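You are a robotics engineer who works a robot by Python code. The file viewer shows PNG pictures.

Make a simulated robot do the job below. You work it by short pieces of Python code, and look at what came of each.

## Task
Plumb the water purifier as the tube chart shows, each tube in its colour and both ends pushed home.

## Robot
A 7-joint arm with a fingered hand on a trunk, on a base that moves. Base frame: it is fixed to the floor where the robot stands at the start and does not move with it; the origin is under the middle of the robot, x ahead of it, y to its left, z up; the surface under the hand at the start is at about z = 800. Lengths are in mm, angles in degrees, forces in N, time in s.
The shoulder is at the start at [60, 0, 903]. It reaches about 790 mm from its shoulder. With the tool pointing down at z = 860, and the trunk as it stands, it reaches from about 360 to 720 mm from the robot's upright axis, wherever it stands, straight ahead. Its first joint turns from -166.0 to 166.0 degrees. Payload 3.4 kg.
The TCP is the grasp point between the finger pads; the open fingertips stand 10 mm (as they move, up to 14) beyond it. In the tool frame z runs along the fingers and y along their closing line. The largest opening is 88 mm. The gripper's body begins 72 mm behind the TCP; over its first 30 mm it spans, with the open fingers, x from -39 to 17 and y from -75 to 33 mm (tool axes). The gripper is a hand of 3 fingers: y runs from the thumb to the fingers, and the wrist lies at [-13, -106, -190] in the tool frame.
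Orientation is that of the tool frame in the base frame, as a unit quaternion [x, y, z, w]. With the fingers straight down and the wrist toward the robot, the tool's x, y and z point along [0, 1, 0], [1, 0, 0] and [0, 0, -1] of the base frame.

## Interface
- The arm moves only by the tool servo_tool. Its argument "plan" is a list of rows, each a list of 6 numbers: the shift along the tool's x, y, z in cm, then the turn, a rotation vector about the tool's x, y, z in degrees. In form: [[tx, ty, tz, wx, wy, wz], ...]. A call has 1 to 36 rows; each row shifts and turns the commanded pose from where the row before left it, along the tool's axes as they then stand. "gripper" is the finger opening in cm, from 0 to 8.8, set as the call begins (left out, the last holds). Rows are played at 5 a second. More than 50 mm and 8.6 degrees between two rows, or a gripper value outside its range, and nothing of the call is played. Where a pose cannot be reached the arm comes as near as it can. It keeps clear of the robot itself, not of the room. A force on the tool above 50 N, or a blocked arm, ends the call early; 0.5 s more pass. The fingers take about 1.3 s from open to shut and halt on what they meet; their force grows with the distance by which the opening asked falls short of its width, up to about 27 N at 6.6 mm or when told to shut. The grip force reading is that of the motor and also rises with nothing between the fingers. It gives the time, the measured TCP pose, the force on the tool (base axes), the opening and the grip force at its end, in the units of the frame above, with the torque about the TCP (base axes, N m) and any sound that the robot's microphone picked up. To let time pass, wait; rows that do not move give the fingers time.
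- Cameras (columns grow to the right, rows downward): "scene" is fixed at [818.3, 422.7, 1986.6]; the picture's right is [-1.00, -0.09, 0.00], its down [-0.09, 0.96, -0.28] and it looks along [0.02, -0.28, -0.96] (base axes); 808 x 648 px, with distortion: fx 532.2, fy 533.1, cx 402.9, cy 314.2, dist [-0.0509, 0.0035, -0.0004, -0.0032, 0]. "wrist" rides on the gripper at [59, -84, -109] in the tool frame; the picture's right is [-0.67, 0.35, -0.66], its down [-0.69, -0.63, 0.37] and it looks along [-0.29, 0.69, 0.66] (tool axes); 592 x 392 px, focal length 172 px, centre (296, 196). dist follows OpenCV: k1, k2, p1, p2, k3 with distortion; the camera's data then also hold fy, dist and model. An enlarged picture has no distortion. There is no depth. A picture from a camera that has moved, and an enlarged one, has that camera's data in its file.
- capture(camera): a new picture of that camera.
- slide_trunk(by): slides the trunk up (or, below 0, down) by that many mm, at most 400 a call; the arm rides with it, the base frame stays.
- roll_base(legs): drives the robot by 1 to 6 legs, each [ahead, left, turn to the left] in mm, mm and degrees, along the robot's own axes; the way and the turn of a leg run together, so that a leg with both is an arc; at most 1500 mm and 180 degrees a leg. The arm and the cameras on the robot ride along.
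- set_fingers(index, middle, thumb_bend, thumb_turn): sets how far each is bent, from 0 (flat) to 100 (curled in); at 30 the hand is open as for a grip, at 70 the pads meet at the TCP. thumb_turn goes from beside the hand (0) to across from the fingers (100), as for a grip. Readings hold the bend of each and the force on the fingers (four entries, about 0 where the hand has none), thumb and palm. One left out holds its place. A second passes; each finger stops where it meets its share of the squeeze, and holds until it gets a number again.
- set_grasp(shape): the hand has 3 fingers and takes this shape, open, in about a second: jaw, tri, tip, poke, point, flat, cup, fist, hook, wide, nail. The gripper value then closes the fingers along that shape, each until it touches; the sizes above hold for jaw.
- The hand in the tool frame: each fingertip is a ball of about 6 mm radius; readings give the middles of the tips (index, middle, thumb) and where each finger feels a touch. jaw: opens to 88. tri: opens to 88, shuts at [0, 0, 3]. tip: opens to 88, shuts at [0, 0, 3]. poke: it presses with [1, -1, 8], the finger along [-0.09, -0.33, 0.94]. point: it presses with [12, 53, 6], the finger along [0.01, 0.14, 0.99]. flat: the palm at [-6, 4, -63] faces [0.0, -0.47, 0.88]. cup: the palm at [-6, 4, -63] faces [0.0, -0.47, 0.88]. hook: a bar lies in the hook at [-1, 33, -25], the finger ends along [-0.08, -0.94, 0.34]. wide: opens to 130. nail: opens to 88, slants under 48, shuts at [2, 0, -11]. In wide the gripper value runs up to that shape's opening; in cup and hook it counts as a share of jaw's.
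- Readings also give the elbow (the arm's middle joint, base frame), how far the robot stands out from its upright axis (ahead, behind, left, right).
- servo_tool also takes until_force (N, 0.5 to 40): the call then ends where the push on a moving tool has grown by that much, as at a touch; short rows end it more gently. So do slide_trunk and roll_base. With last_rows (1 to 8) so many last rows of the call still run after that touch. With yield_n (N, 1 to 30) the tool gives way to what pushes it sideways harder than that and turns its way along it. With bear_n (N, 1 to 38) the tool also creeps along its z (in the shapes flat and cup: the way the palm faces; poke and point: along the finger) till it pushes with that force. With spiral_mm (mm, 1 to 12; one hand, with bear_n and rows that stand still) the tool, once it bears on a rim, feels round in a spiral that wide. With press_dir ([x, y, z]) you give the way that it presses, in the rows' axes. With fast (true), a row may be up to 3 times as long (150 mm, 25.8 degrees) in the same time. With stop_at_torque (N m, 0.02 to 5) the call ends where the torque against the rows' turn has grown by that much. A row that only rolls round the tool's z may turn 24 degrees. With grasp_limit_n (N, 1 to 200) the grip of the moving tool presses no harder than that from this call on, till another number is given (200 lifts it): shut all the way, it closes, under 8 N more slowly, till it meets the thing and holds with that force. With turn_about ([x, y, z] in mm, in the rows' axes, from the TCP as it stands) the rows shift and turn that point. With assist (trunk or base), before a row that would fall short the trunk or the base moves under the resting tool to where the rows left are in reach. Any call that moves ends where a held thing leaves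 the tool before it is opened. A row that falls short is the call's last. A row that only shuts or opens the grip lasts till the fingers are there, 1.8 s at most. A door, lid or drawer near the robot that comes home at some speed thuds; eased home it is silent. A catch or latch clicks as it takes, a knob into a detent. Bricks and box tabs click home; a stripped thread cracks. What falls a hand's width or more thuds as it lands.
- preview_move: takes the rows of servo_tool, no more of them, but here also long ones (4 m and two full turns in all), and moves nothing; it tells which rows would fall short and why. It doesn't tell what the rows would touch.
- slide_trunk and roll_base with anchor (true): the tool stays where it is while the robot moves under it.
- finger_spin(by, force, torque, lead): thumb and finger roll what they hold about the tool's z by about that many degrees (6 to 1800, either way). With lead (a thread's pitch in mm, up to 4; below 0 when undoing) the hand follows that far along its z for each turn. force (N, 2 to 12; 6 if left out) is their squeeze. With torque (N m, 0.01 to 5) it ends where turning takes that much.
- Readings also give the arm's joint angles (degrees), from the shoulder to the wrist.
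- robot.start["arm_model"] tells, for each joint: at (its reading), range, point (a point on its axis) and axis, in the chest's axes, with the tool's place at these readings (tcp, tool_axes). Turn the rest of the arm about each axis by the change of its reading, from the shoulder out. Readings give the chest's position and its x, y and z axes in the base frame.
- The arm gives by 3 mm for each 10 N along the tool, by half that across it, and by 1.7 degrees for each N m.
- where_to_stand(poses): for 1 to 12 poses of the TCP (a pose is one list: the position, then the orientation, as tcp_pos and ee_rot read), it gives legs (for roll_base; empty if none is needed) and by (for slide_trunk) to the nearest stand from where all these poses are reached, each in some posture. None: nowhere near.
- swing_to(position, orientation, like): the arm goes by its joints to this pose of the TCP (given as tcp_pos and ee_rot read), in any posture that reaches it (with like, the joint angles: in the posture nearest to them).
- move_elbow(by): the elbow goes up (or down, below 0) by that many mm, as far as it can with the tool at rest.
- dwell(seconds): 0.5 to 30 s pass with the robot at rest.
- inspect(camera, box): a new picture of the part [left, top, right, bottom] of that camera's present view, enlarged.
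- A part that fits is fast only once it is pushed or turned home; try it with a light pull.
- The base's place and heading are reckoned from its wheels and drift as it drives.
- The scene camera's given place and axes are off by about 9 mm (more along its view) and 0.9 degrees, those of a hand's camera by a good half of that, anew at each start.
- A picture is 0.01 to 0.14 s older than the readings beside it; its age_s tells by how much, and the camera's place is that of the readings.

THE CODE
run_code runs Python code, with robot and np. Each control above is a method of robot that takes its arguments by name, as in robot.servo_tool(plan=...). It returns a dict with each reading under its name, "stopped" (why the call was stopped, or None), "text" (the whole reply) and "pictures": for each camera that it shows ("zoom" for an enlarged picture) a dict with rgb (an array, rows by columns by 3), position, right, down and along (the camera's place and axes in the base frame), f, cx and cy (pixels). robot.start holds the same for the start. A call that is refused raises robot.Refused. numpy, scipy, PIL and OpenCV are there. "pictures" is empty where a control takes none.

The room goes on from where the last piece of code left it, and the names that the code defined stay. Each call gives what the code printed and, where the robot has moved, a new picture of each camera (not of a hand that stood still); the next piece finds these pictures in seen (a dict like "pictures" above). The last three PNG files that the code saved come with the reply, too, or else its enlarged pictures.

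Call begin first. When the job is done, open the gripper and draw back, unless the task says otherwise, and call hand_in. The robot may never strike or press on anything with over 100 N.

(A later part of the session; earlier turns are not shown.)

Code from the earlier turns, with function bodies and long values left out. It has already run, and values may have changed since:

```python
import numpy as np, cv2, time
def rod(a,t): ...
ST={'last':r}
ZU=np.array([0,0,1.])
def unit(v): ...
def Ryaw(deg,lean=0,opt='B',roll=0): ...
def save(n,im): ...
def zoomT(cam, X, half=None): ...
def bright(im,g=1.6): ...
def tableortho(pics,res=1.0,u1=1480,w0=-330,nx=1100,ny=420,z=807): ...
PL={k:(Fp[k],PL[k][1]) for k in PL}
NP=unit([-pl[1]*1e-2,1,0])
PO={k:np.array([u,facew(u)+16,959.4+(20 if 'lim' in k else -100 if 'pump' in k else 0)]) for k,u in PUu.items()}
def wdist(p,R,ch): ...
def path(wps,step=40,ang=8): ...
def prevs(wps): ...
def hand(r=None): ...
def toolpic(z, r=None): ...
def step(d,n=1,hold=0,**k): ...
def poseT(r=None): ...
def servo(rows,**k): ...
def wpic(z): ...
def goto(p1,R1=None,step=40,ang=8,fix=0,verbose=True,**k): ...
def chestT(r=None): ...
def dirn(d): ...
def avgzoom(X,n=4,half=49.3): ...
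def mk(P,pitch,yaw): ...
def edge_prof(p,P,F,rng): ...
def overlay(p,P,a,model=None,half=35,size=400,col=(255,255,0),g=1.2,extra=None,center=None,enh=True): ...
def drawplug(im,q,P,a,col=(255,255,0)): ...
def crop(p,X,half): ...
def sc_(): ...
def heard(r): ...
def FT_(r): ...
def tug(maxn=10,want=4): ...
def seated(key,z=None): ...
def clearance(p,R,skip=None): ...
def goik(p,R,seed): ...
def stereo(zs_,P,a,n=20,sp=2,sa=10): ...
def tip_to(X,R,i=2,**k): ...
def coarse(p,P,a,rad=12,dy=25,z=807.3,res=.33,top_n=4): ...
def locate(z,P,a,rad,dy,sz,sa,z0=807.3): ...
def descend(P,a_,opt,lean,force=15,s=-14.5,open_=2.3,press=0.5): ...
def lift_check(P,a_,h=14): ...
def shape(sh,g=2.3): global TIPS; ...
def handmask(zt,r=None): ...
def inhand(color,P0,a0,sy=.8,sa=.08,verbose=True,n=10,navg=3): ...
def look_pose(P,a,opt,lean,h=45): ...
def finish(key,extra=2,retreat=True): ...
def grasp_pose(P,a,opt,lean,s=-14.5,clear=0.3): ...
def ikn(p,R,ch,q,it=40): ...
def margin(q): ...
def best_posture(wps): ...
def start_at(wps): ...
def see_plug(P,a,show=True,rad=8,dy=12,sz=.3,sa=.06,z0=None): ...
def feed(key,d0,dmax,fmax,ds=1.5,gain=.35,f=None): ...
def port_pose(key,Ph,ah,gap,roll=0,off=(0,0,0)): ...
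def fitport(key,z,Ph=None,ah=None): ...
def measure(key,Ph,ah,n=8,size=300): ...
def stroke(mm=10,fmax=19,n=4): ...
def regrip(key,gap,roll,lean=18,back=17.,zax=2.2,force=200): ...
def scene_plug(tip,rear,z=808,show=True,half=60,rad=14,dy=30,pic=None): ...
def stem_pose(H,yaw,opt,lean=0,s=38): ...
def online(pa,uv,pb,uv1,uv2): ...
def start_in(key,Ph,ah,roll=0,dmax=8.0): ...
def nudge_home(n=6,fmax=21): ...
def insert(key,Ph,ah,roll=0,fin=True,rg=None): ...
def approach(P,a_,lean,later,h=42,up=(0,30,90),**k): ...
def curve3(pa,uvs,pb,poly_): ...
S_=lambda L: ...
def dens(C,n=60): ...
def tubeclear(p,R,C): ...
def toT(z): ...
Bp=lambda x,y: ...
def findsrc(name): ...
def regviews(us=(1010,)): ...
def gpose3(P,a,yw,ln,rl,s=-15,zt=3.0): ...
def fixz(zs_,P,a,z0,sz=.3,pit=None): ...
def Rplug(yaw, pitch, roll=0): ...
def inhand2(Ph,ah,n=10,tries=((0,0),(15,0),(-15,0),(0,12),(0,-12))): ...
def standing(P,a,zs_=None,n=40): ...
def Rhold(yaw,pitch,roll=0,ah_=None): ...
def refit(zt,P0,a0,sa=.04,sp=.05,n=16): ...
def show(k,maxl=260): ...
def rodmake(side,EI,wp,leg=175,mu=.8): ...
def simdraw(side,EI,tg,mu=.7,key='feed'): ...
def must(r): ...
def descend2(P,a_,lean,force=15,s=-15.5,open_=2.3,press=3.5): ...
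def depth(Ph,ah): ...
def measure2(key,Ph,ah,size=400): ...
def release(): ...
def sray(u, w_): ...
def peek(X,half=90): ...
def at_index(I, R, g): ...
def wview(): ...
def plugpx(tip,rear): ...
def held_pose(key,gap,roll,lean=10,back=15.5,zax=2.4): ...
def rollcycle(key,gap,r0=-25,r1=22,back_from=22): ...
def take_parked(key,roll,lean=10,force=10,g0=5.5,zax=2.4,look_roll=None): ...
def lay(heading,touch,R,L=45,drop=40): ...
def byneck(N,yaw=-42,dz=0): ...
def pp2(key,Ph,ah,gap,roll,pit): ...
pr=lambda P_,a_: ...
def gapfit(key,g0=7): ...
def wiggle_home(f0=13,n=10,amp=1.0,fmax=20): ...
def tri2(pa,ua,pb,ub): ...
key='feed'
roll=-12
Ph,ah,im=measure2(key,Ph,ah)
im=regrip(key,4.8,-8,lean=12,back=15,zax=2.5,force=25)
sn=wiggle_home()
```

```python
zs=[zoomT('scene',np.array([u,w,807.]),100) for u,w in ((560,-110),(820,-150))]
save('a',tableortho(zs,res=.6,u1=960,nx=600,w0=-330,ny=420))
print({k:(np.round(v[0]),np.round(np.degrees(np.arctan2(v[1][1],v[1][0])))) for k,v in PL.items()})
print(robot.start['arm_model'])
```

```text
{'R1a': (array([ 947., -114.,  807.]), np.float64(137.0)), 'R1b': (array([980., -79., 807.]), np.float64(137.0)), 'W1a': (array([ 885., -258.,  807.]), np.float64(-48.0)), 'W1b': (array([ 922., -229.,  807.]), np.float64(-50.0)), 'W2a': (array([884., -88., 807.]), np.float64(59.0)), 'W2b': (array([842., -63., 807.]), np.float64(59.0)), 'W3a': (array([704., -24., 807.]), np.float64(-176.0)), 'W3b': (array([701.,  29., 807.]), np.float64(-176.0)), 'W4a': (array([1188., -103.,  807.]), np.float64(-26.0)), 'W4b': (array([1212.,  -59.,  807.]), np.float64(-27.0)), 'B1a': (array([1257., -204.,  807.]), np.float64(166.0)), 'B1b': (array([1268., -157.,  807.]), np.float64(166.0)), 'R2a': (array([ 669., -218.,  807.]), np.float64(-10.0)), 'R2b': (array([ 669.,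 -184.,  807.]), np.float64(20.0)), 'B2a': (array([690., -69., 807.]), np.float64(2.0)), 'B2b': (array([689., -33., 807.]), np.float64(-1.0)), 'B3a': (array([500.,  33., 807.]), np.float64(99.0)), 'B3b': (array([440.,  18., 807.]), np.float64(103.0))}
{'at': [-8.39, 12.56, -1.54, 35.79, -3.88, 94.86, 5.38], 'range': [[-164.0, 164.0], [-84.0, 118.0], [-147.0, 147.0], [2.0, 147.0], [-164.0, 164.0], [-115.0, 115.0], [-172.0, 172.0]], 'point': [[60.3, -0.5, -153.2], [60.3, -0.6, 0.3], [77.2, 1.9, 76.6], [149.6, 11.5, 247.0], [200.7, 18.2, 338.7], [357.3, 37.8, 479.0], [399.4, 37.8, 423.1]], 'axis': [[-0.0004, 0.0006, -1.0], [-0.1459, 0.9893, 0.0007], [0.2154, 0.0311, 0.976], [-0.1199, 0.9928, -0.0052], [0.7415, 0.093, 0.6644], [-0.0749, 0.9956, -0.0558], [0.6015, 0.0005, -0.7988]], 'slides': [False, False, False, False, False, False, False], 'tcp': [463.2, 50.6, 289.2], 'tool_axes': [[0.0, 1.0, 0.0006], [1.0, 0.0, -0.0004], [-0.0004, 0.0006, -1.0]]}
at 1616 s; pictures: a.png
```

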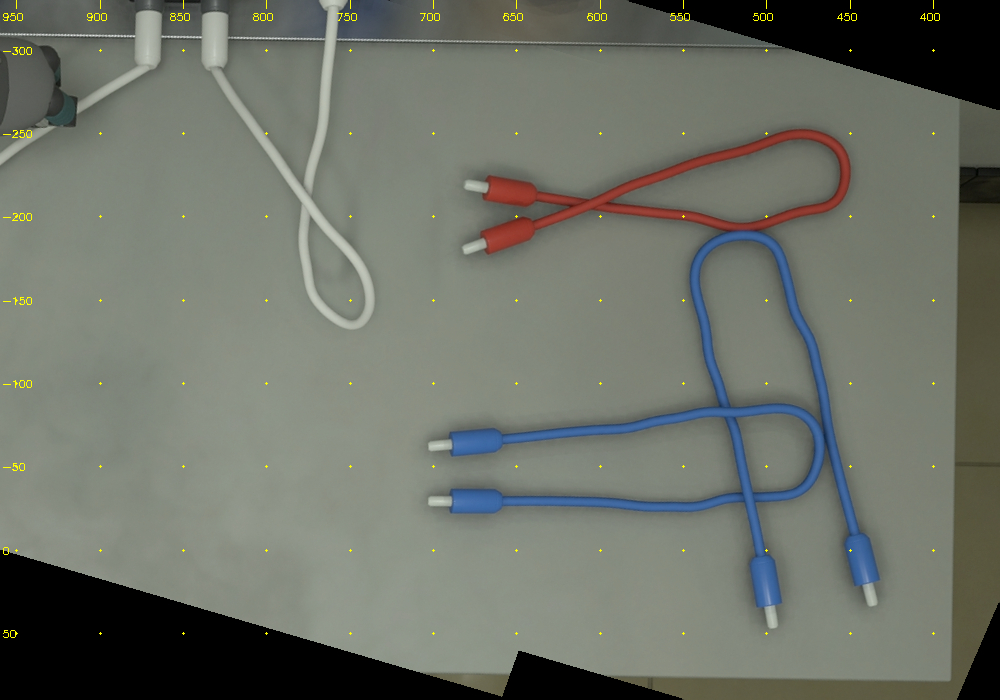

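```python
Pb,ab=np.array([669,-184,808.]),dirn(20);Pa,aa=np.array([669,-218,808.]),dirn(-10)
lp=look_pose(Pb,ab,'B',3,45);p,R=poseT()
wps=[(p+[0,30,50],R),([780,-130,1050],Ryaw(-35,5)),(lp[0]+[0,20,130],lp[1]),lp]
print(prevs(wps+[grasp_pose(Pb,ab,'B',3)]));print(clearance(*lp))
must(servo(path(wps,40,8)[:36],gripper=2.2));must(goto(*lp,fix=1,verbose=False))
Pb,ab,z=see_plug(Pb,ab);Pa,aa,z=see_plug(Pa,aa)
```

```text
every row is in reach
[(55.3, 'table', 6), (55.9, 'table', 1), (56.6, 'table', 0)]
plug [ 667.79 -184.74  807.81] yaw 18.9 pitch -1.0 score 0.86/154 moved [-1.21 -0.74 -0.19]
plug [ 668.26 -219.51  808.05] yaw -5.0 pitch 10.6 score 0.86/134 moved [-0.74 -1.51  0.05]
at 1622 s; pictures: scene, wrist, look.png
```

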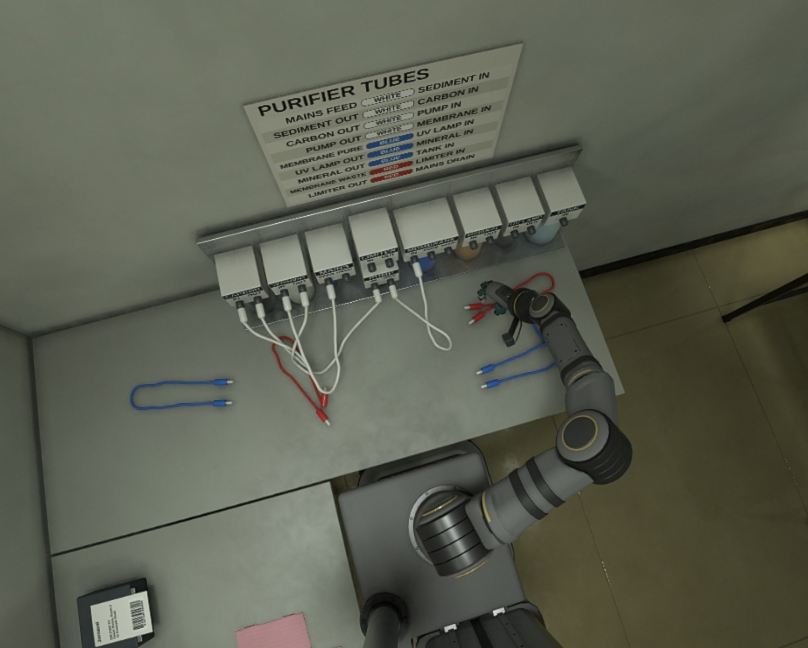

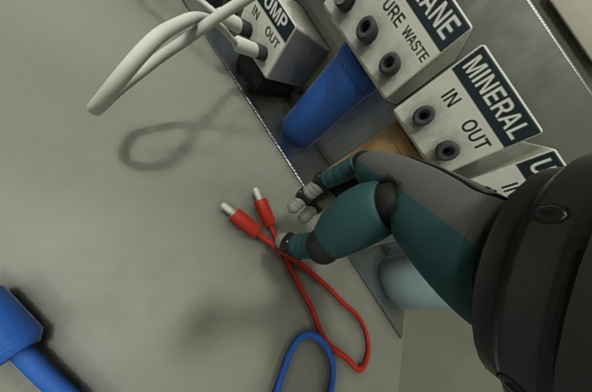

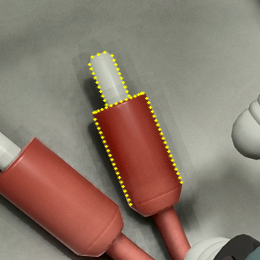

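```python
zA,c=avgzoom((Pa+Pb)/2-dirn(5)*15,2,62);save('a',bright(zA['rgb'],1.5))
zS=zoomT('scene',(Pa+Pb)/2-dirn(5)*15)
for P_,a_ in ((Pa,dirn(-8)),(Pb,ab)):
    stereo([zA],P_,a_,sa=4);stereo([zA,zS],P_,a_,sa=4)
```

```text
stereo [ 667.43 -216.31  811.8 ] yaw -7.4 pitch 8.4 score 0.88
stereo [ 667.31 -215.61  812.63] yaw -7.1 pitch 8.5 score 0.62
stereo [ 667.82 -184.89  807.51] yaw 18.7 pitch -1.3 score 0.87
stereo [ 667.68 -184.64  808.02] yaw 18.4 pitch -2.0 score 0.65
at 1622 s; pictures: a.png
```

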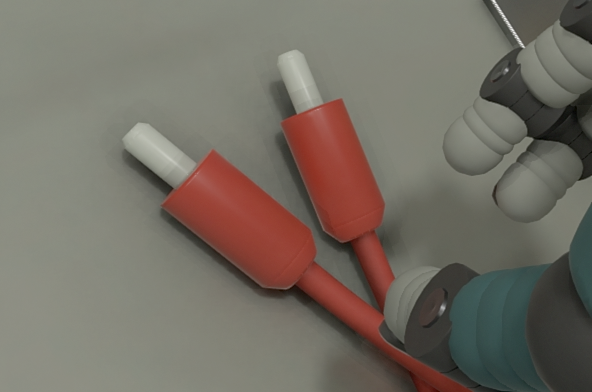

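```python
sh=dirn(109)*1.0
g0=grasp_pose(Pb+sh,ab,'B',3,10);g1=grasp_pose(Pb+sh,ab,'B',3,-13)
must(goto(g0[0]+[0,0,25],g0[1],verbose=False,gripper=2.1));must(goto(g0[0]+[0,0,2.5],g0[1],verbose=False,step=6,until_force=3))
hand();r=goto(g1[0]+[0,0,2.5],g1[1],verbose=False,step=4,until_force=3);hand()
save('a',peek(Pb,62))
```

```text
w 22.5 ff 0.1 [0.0, 0.0, 0.0, 0.1, 0.0, 0.0] tips [[4.0, 17.2, 2.4], [-8.7, 15.9, 2.7], [0.0, -16.7, 2.3]] touch None F [-0.01 -0.32 -0.5 ] stop None []
w 22.5 ff 0.1 [0.0, 0.1, 0.1, 0.1, 0.0, 0.0] tips [[4.0, 17.2, 2.4], [-8.7, 15.9, 2.7], [0.0, -16.7, 2.3]] touch None F [ 1.34 -0.41  0.  ] stop None []
at 1626 s; pictures: scene, wrist, a.png
```

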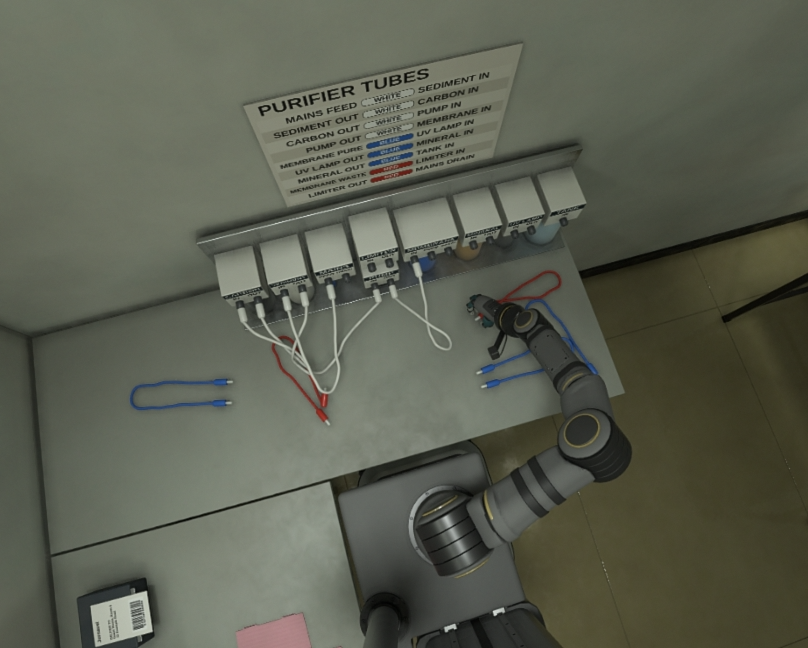

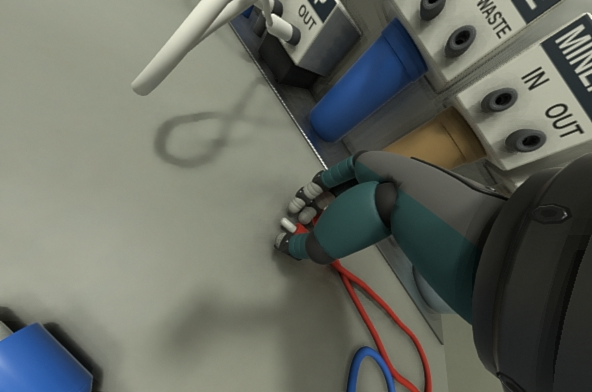

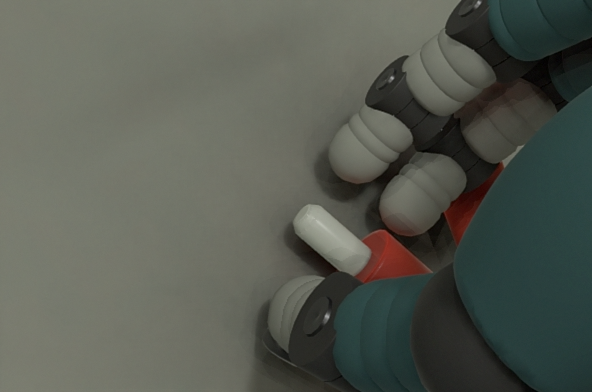

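```python
must(step(dirn(19)*2,1));must(step(dirn(105)*22,6,1));hand();must(step(dirn(-60)*3,1));must(step([0,0,40],3,1))
Pq=Pb-ab*17+dirn(109)*10
zA,c=avgzoom(Pq-ab*10,2,62);save('a',bright(zA['rgb'],1.5))
```

```text
w 22.6 ff 0.1 [0.1, 0.0, 0.0, 0.0, 0.1, 0.0] tips [[4.0, 17.2, 2.4], [-8.7, 15.9, 2.7], [0.0, -16.7, 2.3]] touch None F [ 0.19 -0.61  0.2 ] stop None []
at 1630 s; pictures: scene, wrist, a.png
```

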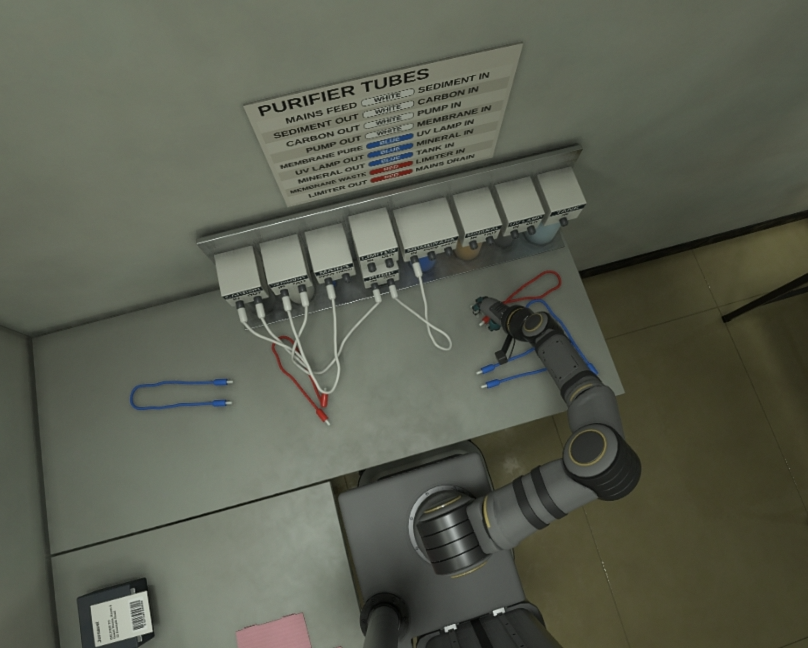

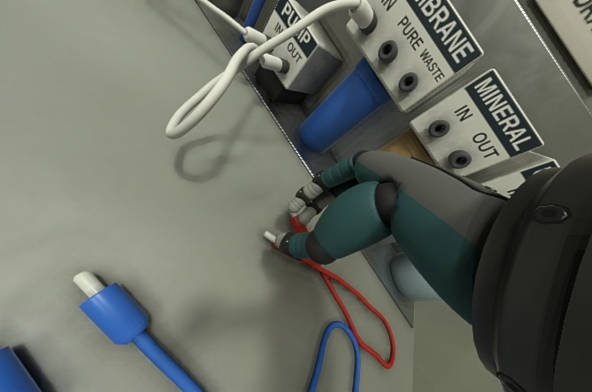

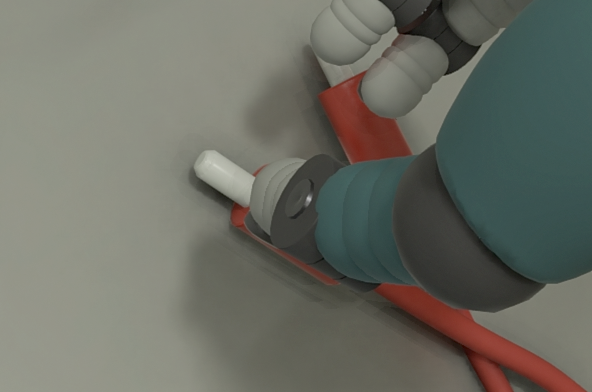

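```python
must(step(-dirn(19)*35,2,1))
zA,c=avgzoom(Pq-ab*10,2,62);save('a',bright(zA['rgb'],1.5))
Pb,ab,z=see_plug(Pq,dirn(28),rad=14,dy=20);Pa,aa=stereo([zA],Pa-dirn(0)*17+[0,3,4],mk([0,0,0],0,0)[1]*0+unit([1,-.1,.14]),sp=4,sa=5)
save('b',overlay(zA,Pa,aa,size=260)[0])
```

```text
plug [ 646.6  -175.42  808.76] yaw 24.2 pitch -0.7 score 0.92/154 moved [-1.85  5.38  0.65]
stereo [ 652.37 -216.82  808.82] yaw -9.9 pitch 0.7 score 0.83
at 1631 s; pictures: scene, wrist, a.png, look.png, b.png
```

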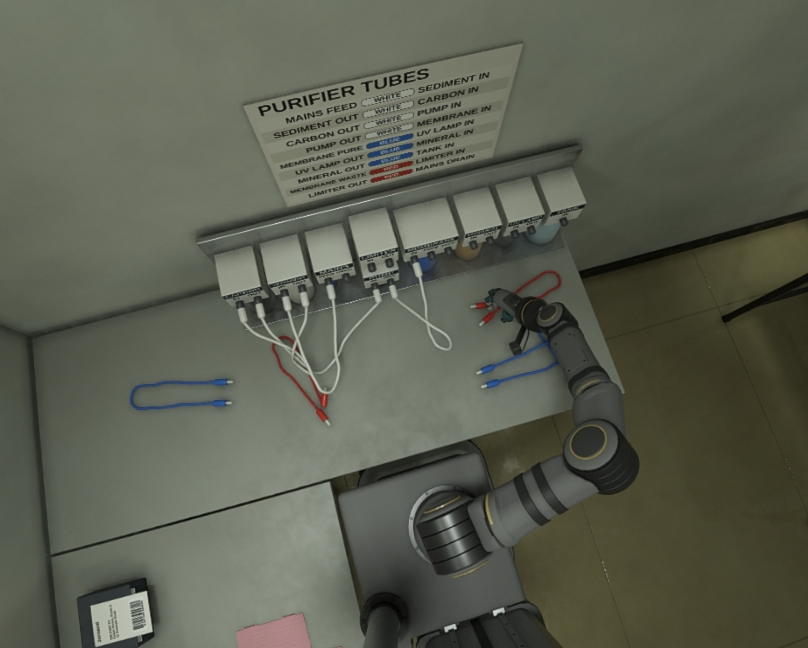

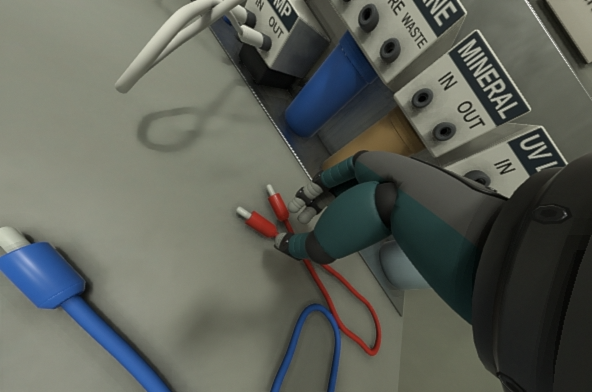

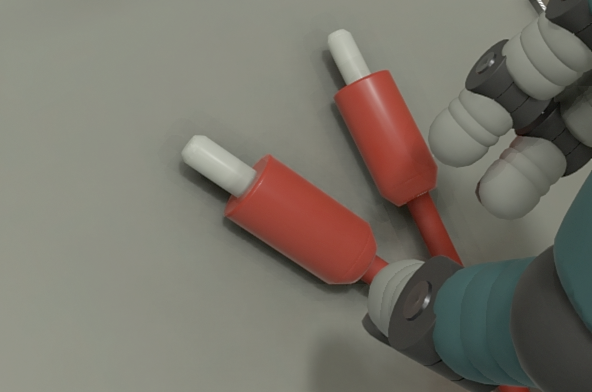

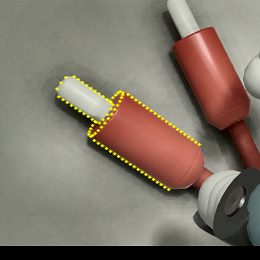

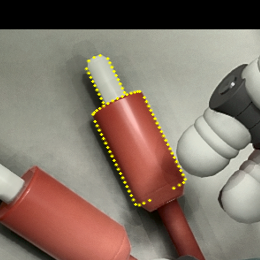

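```python
descend2(Pb+dirn(114)*1.0,ab,3,force=12,s=-12.5,open_=2.1,press=2.5)
p,R=poseT();Ph,ah=R.T@(Pb-p),R.T@ab
neck=p-ab*18;Q=rod(ZU,np.radians(-35))
must(step([0,0,22],2));must(goto(neck+Q@(p-neck)+[0,0,25],Q@R,verbose=False,step=10))
hand();save('a',peek(neck+[0,0,20],80));save('b',bright(zoomT('scene',neck-ab*30)['rgb'],1.4))
```

```text
down at [ 0.3  -0.32  2.11] [1.16 0.53 3.6 ] [0.2, 3.5, 0.1, 0.0, 0.1, 0.1] [None, [-11.4, 30.5, 0.5], None]
w 10.0 ff 12.2 [6.2, 4.9, 0.0, 0.1, 11.7, 0.0] tips [[6.2, 9.2, 2.9], [-8.7, 10.1, 3.2], [0.4, -12.0, 2.4]] touch [[6.2, 6.6, 2.7], [-7.6, 6.0, 4.4], [0.1, -8.2, 1.9]] F [-1.8   0.05  2.5 ] stop None []
goto [ 637.81 -190.33  838.3 ] err [-0.1  -0.33 -0.02] 0.4 deg stop stopped in row 5: the held thing left the tool; the commanded pose is now the measured one F [ 0.42  0.27 -0.8 ] q [-108.2, -49.1, -142.7, 110.6, 10.3, -2.8, -50.9] elb [ 674.  131. 1253.]
Traceback (most recent call last):
  File "code246", line 5, in <module>
    must(step([0,0,22],2));must(goto(neck+Q@(p-neck)+[0,0,25],Q@R,verbose=False,step=10))
                           ~~~~^^^^^^^^^^^^^^^^^^^^^^^^^^^^^^^^^^^^^^^^^^^^^^^^^^^^^^^^^^
  File "code162", line 2, in must
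    if r['stopped'] and 'as was asked' not in r['stopped']:raise RuntimeError(r['stopped'])
                                                           ^^^^^^^^^^^^^^^^^^^^^^^^^^^^^^^^
RuntimeError: stopped in row 5: the held thing left the tool; the commanded pose is now the measured one
at 1640 s; pictures: scene, wrist
```

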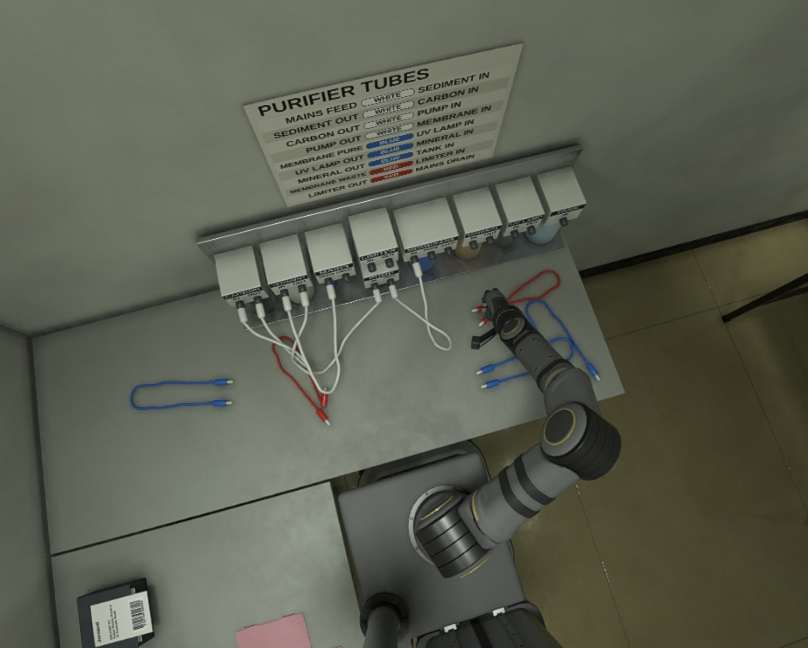

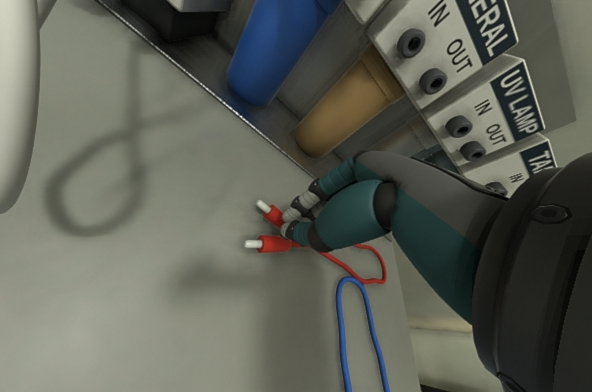

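```python
print(heard(ST['last']))
must(goto([600,-200,865],Ryaw(20,3),verbose=False,gripper=2.1))
zA,c=avgzoom(np.array([635,-195,808.]),2,62);save('a',bright(zA['rgb'],1.5))
Pb,ab,z=see_plug(Pb,dirn(20),rad=14,dy=25);Pa,aa,z=see_plug(Pa,aa,rad=14,dy=25)
ZS=zoomT('scene',np.array([780,-220,900.]),80);save('b',bright(ZS['rgb'],1.3))
cw=wpic(robot.capture(camera='wrist')['pictures']['wrist'])
```

```text
[]
plug [ 648.3  -175.29  808.38] yaw 24.2 pitch -0.6 score 0.93/134 moved [ 1.7   0.13 -0.37]
plug [ 654.01 -207.31  809.26] yaw -1.1 pitch 10.1 score 0.85/134 moved [1.64 9.51 0.44]
at 1642 s; pictures: scene, wrist, a.png, look.png, b.png
```

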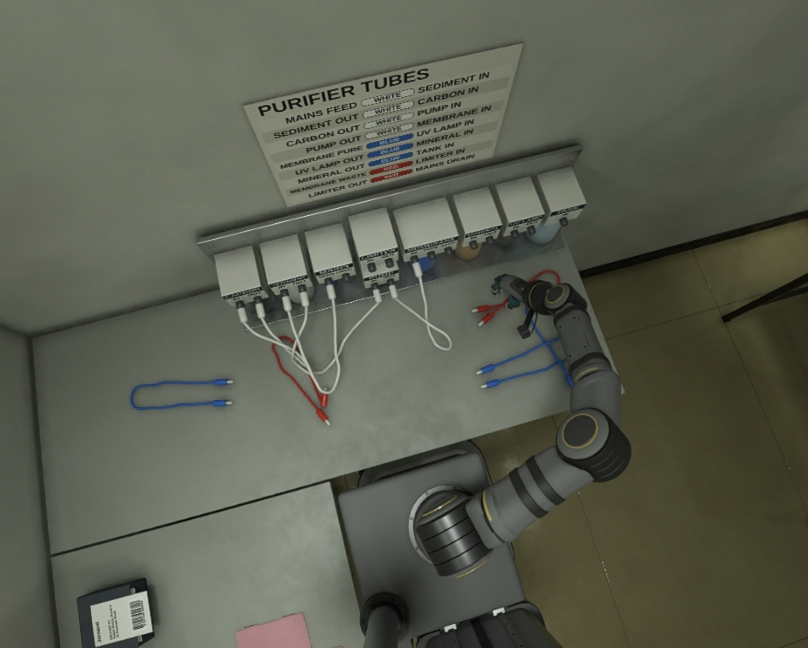

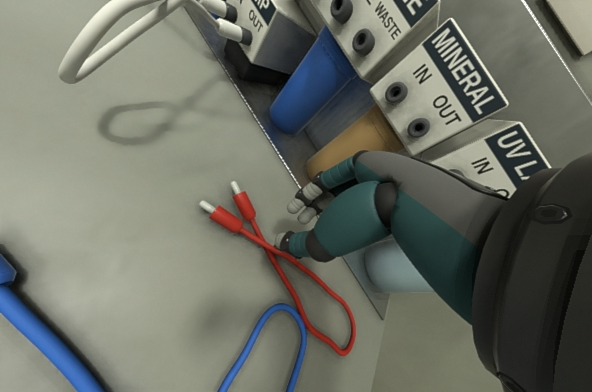

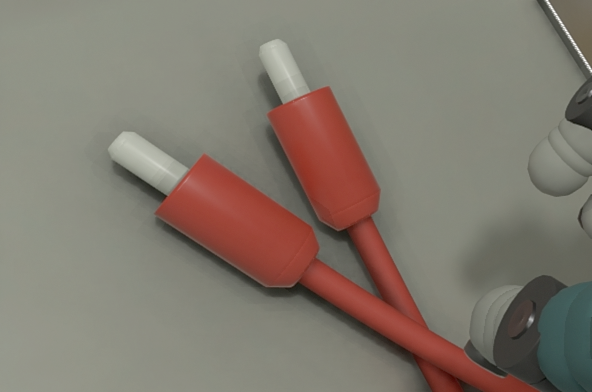

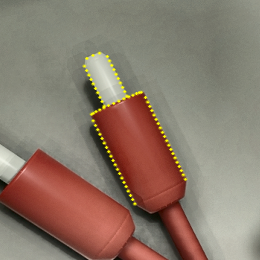

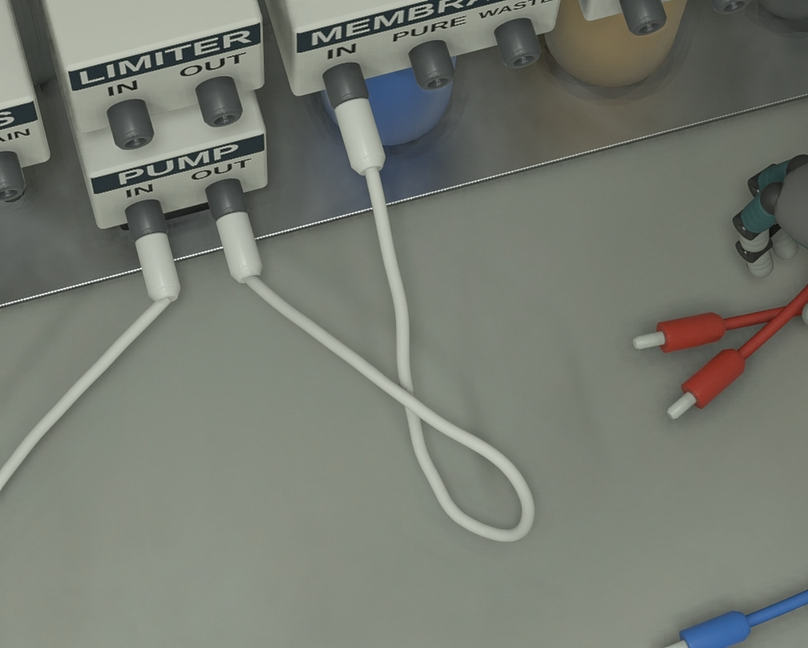

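```python
T4c=curve3(cw,[(62,75),(70,55),(90,32),(115,10)],ZS,[(505,535),(525,510),(505,465),(440,425),(350,350),(255,282)]);print(T4c)
print(tri2(cw,(66,77),ZS,(508,535)))
R=Ryaw(12,0,'B',0);g=grasp_pose(np.array([668,-188,808.]),dirn(12),'B',0,0)
p0=np.array([668,-188,g[0][2]+2.5]);print(p0)
must(goto(p0+[-5,0,35],g[1],verbose=False,gripper=.3));must(goto(p0,g[1],verbose=False,step=6,until_force=3));hand()
must(servo(path([(p0+[-1,-14,0],g[1]),(p0+[-7,-29,0],g[1]),(p0+[-16,-41,0],g[1])],5)));hand()
must(step([3,4,0],1));must(step([-10,10,45],3));must(goto([603,-200,865],Ryaw(20,3),verbose=False,gripper=2.2))
zA,c=avgzoom(np.array([635,-195,808.]),2,62);save('a',bright(zA['rgb'],1.5))
Pb,ab,z=see_plug(Pb,ab,rad=14,dy=25)
```

```text
[[ 757.5  -128.34  841.47]
 [ 750.17 -132.45  861.67]
 [ 751.72 -142.38  875.73]
 [ 759.4  -156.06  885.76]]
(array([ 756.19, -129.21,  841.46]), np.float64(0.5158431128857098))
[ 668.   -188.    813.11]
w 4.2 ff 0.0 [0.0, 1.8, 0.0, 0.1, 0.1, 0.1] tips [[4.6, 6.9, 3.1], [-8.7, 5.7, 2.4], [-0.2, -8.1, 1.9]] touch [None, [-12.0, 17.2, 1.9], None] F [0.63 0.51 1.3 ] stop stopped in row 6: the force on the tool changed by as much as was asked; the commanded pose now lies on the row's line, as far along as the tool got []
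w 4.6 ff 0.1 [0.0, 0.0, 0.0, 0.0, 0.0, 0.1] tips [[4.6, 6.9, 3.1], [-8.7, 5.7, 2.4], [-0.2, -8.1, 1.9]] touch None F [-0.19  0.07 -0.1 ] stop None []
plug [ 646.07 -178.25  808.07] yaw 33.8 pitch -7.0 score 0.94/134 moved [-2.23 -2.96 -0.31]
at 1651 s; pictures: scene, wrist, a.png, look.png
```

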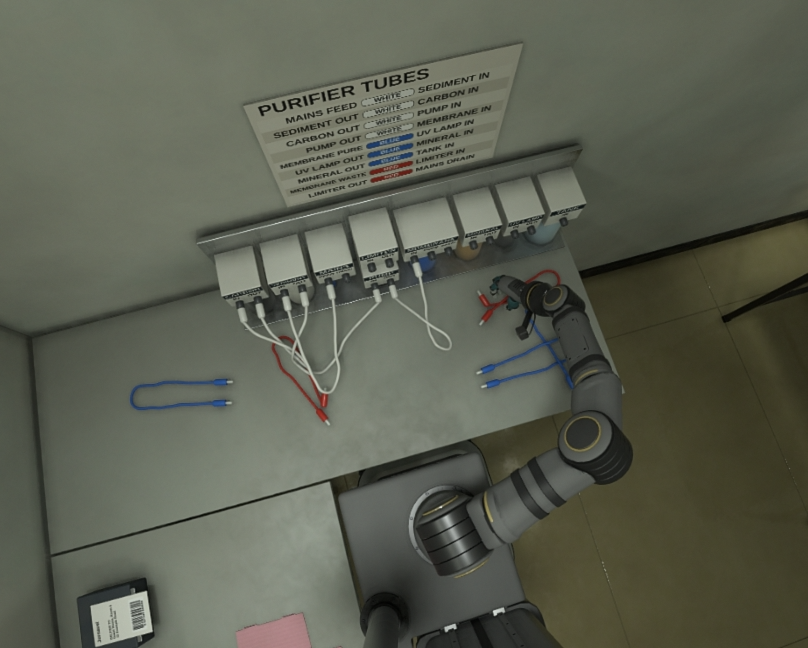

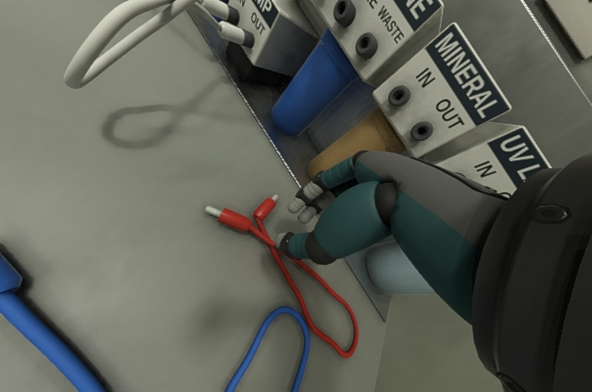

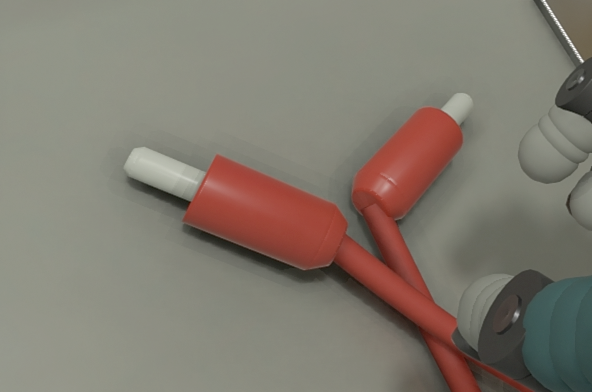

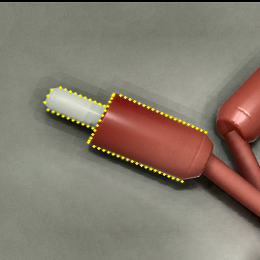

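```python
zS=zoomT('scene',np.array([620,-200,808.]));save('a',tableortho([zS],res=.25,u1=700,nx=160,w0=-270,ny=130));save('b',tableortho([zA],res=.25,u1=700,nx=160,w0=-270,ny=130))
stereo([zA,zS],Pb,ab,sa=5)
```

```text
stereo [ 645.99 -178.18  808.28] yaw 33.5 pitch -7.6 score 0.65
at 1651 s; pictures: a.png, b.png
```

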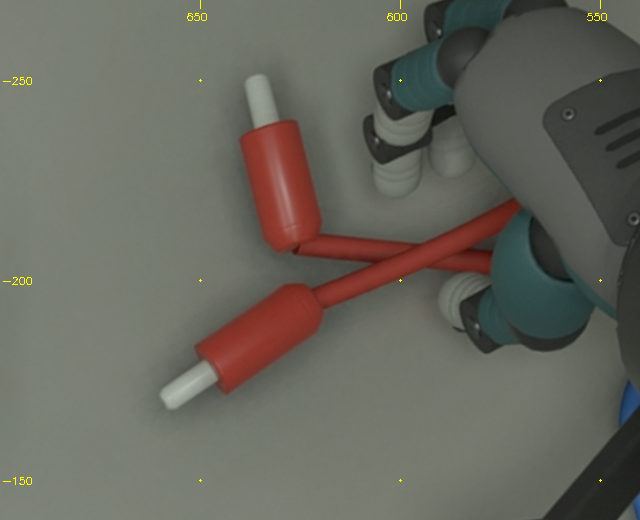

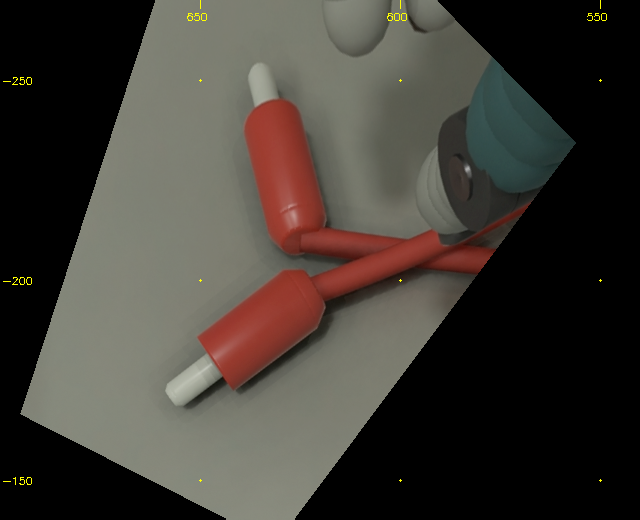

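```python
Pb,ab=np.array([646.0,-178.2,808.2]),unit([np.cos(np.radians(33.5)),np.sin(np.radians(33.5)),-.125])
g=gpose3(Pb,ab,33.5,8,-2,s=-13.5,zt=3.2);print(g[0],clearance(*g))
Ph0,ah0=mk([13,0,4.5],6,0)
later=[(g[0]+[0,0,70],g[1]),([620,-200,960],Ryaw(-30,5)),([600,-215,1000],Ryaw(-88,5)),port_pose('uv_out',Ph0,ah0,30,0),port_pose('uv_out',Ph0,ah0,-10,0)]
print(prevs([g]+later),wdist(*later[-1],chestT()))
must(goto(g[0]+[0,0,22],g[1],verbose=False,gripper=2.2));r=goto(*g,verbose=False,step=5,until_force=3);hand();must(goto(*g,verbose=False))
servo([[0]*6]*3,gripper=0,grasp_limit_n=14);hand()
def check(P,a,sa=.08,sp=.1,name='a'):
    p,R=poseT();Ph,ah=R.T@(P-p),R.T@a
    z,c=avgzoom(p+R@[7,0,5],2);zt=handmask(toolpic(z));Ph,ah=refit(zt,Ph,ah,sa=sa,sp=sp)
    r=ST['last'];t=r.get('touch') or [None]*3
    print('depth',depth(Ph,ah),'touch dz',[None if x is None else round(x[2]-y[2],1) for x,y in zip(t,r['fingertips'])])
    save(name,overlay(z,p+R@Ph,R@ah,size=360)[0]);return Ph,ah
Ph,ah=check(Pb,ab)
```

```text
[ 636.39 -184.42  813.1 ] [(12.4, 'table', 6), (13.5, 'table', 1), (13.8, 'table', 0)]
every row is in reach 530.3786379450459
w 22.7 ff 0.1 [0.0, 0.1, 0.0, 0.0, 0.0, 0.1] tips [[4.2, 16.1, 3.7], [-9.2, 17.2, 2.7], [0.8, -18.2, 1.4]] touch None F [ 0.41 -0.05 -0.7 ] stop None []
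w 11.5 ff 14.4 [8.0, 4.4, 0.0, 0.0, 12.2, 0.0] tips [[5.7, 10.6, 2.5], [-10.1, 9.5, 3.0], [0.4, -12.1, 2.2]] touch [[5.7, 6.6, 2.7], [-8.9, 5.3, 2.1], [1.4, -8.4, 2.1]] F [ 0.14 -0.48  0.5 ] stop None []
refit P [12.2  -1.32  3.46] pitch 6.4 yaw 0.5 tip [25.92 -1.2   4.99] y0 -0.9 score 0.89
depth [0.2, -2.0, -0.1] touch dz [0.2, -0.9, -0.1]
at 1656 s; pictures: scene, wrist, a.png
```

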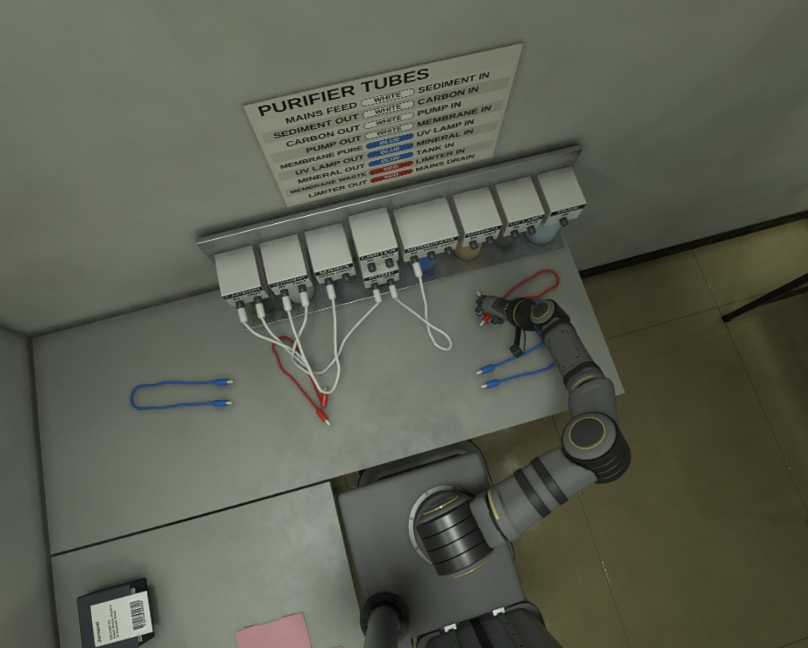

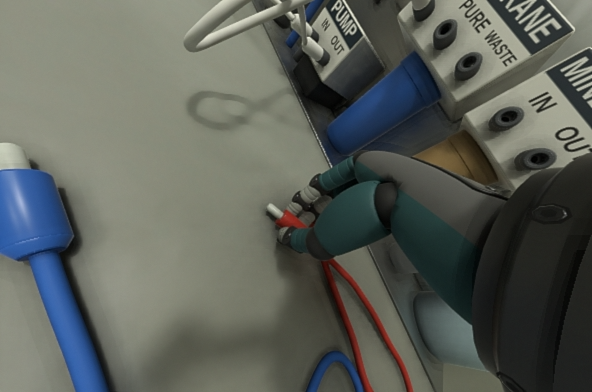

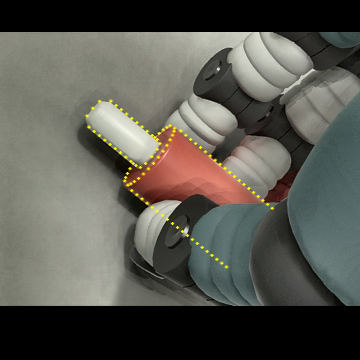

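```python
p,R=poseT()
must(servo(path([(p+[0,0,70],R),([620,-200,950],Ryaw(-30,6)),([590,-220,980],Ryaw(-88,6))],35,8)));hand()
save('a',bright(zoomT('scene',np.array([600,-180,850.]),100)['rgb'],1.3))
```

```text
w 11.2 ff 14.0 [8.0, 4.5, 0.0, 0.1, 12.4, 0.0] tips [[5.7, 10.6, 2.5], [-10.1, 9.5, 3.0], [0.0, -11.3, 2.8]] touch [[6.1, 6.0, 2.8], [-9.5, 6.3, 3.2], [-0.2, -8.0, 1.2]] F [-0.07 -0.73 -0.2 ] stop None []
at 1660 s; pictures: scene, wrist, a.png
```

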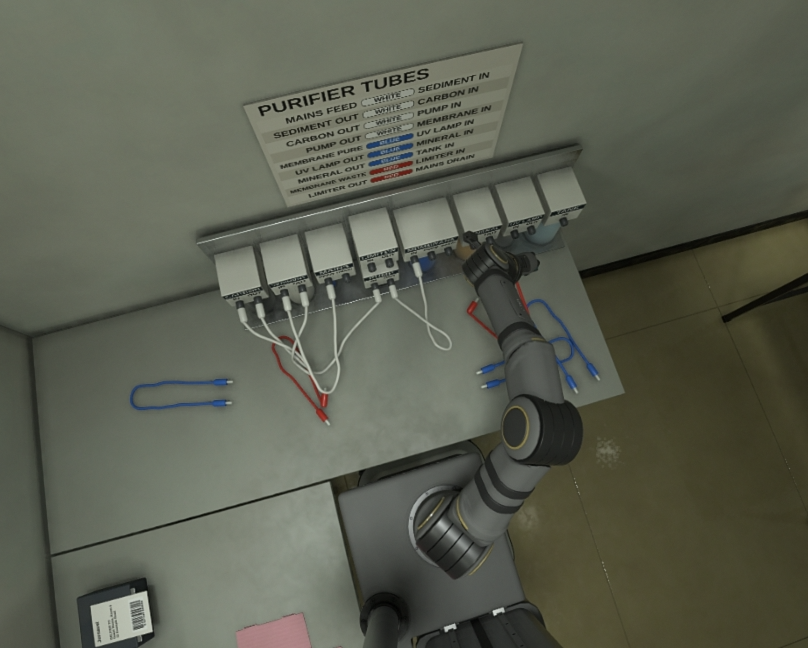

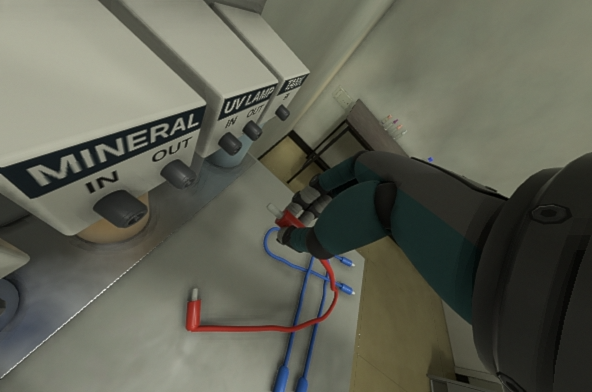

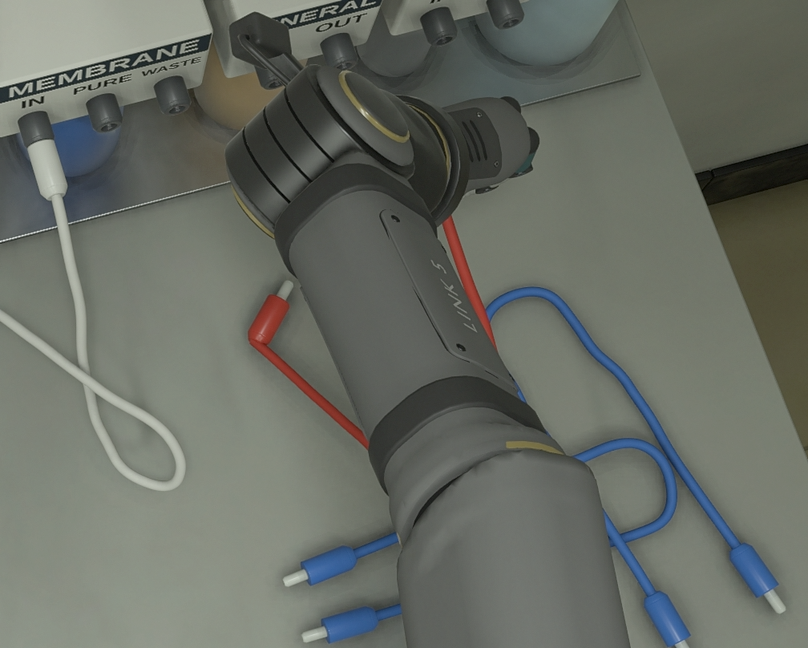

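```python
R=Ryaw(-90,6);print(prevs([([590,-255,1050],R)]))
must(goto([590,-252,1050],R,verbose=False,step=25));servo([[0]*6]*2);hand()
zW=wpic(robot.capture(camera='wrist')['pictures']['wrist']);zS=zoomT('scene',np.array([660,-210,830.]),70)
save('a',bright(zS['rgb'],1.3));save('b',bright(zoomT('wrist',np.array([670,-225,830.]),80)['rgb'],1.3))
```

```text
every row is in reach
w 10.6 ff 13.9 [8.3, 4.3, 0.1, 0.0, 12.8, 0.0] tips [[5.7, 10.6, 2.5], [-8.9, 10.1, 3.0], [1.1, -11.7, 2.2]] touch [[6.5, 6.1, 3.2], [-9.5, 6.0, 2.8], [1.3, -8.3, 1.7]] F [-0.38  0.68 -0.9 ] stop None []
at 1664 s; pictures: scene, wrist, a.png, b.png
```

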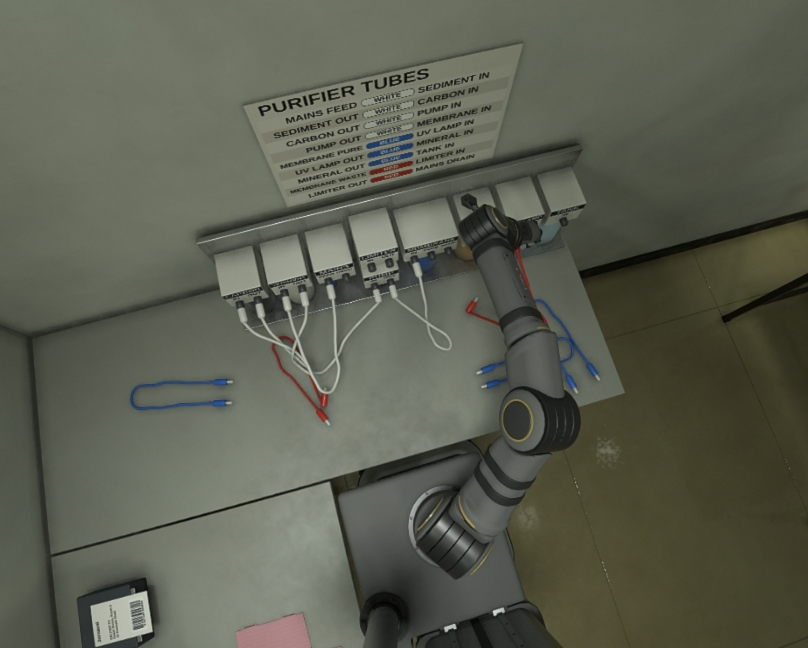

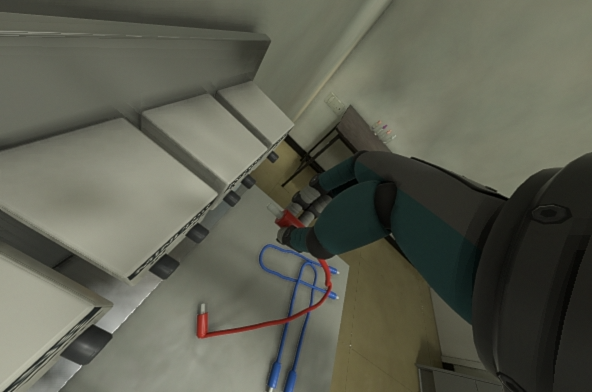

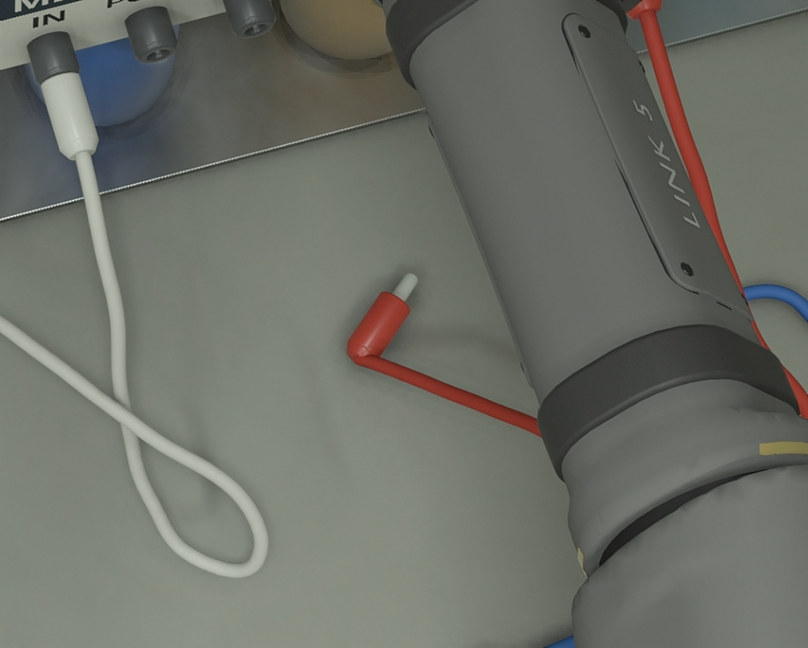

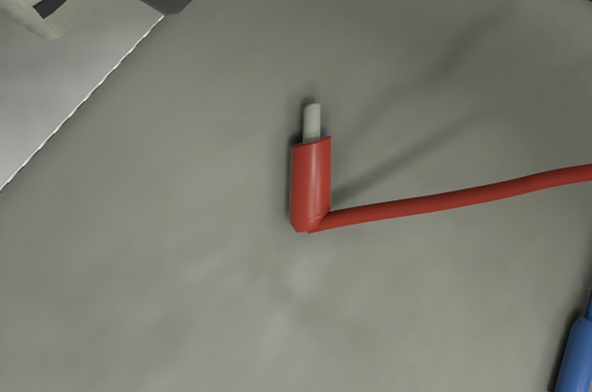

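```python
key='uv_out';roll=0
print(prevs([([490,-235,1050],R),port_pose(key,Ph,ah,12,roll)]))
must(goto([490,-235,1050],R,verbose=False,step=25))
save('b',bright(zoomT('wrist',np.array([630,-225,810.]),90)['rgb'],1.3))
must(goto(*port_pose(key,Ph,ah,10,roll),verbose=False,step=25,fix=1))
Ph,ah,im=measure2(key,Ph,ah);save('a',im);hand()
```

```text
every row is in reach
refit P [12.38  0.22  4.2 ] pitch 1.8 yaw 3.9 tip [26.14  1.16  4.64] y0 -1.2 score 0.82
port [-0.43 -1.77  0.18] (51, 52) | tip-port u -2.1 gap 11.4 z 0.0 axis [-0.07 -0.99  0.08] depth [-0.3, 0.5, 1.8]
w 9.5 ff 14.0 [8.8, 4.0, 0.1, 0.1, 12.7, 0.1] tips [[4.4, 10.3, 4.3], [-8.9, 10.1, 3.0], [2.4, -12.7, 2.1]] touch [[4.6, 7.1, 3.6], [-8.9, 6.1, 2.8], [1.0, -7.8, 0.9]] F [ 0.38  0.71 -0.7 ] stop None []
at 1669 s; pictures: scene, wrist, b.png, a.png
```

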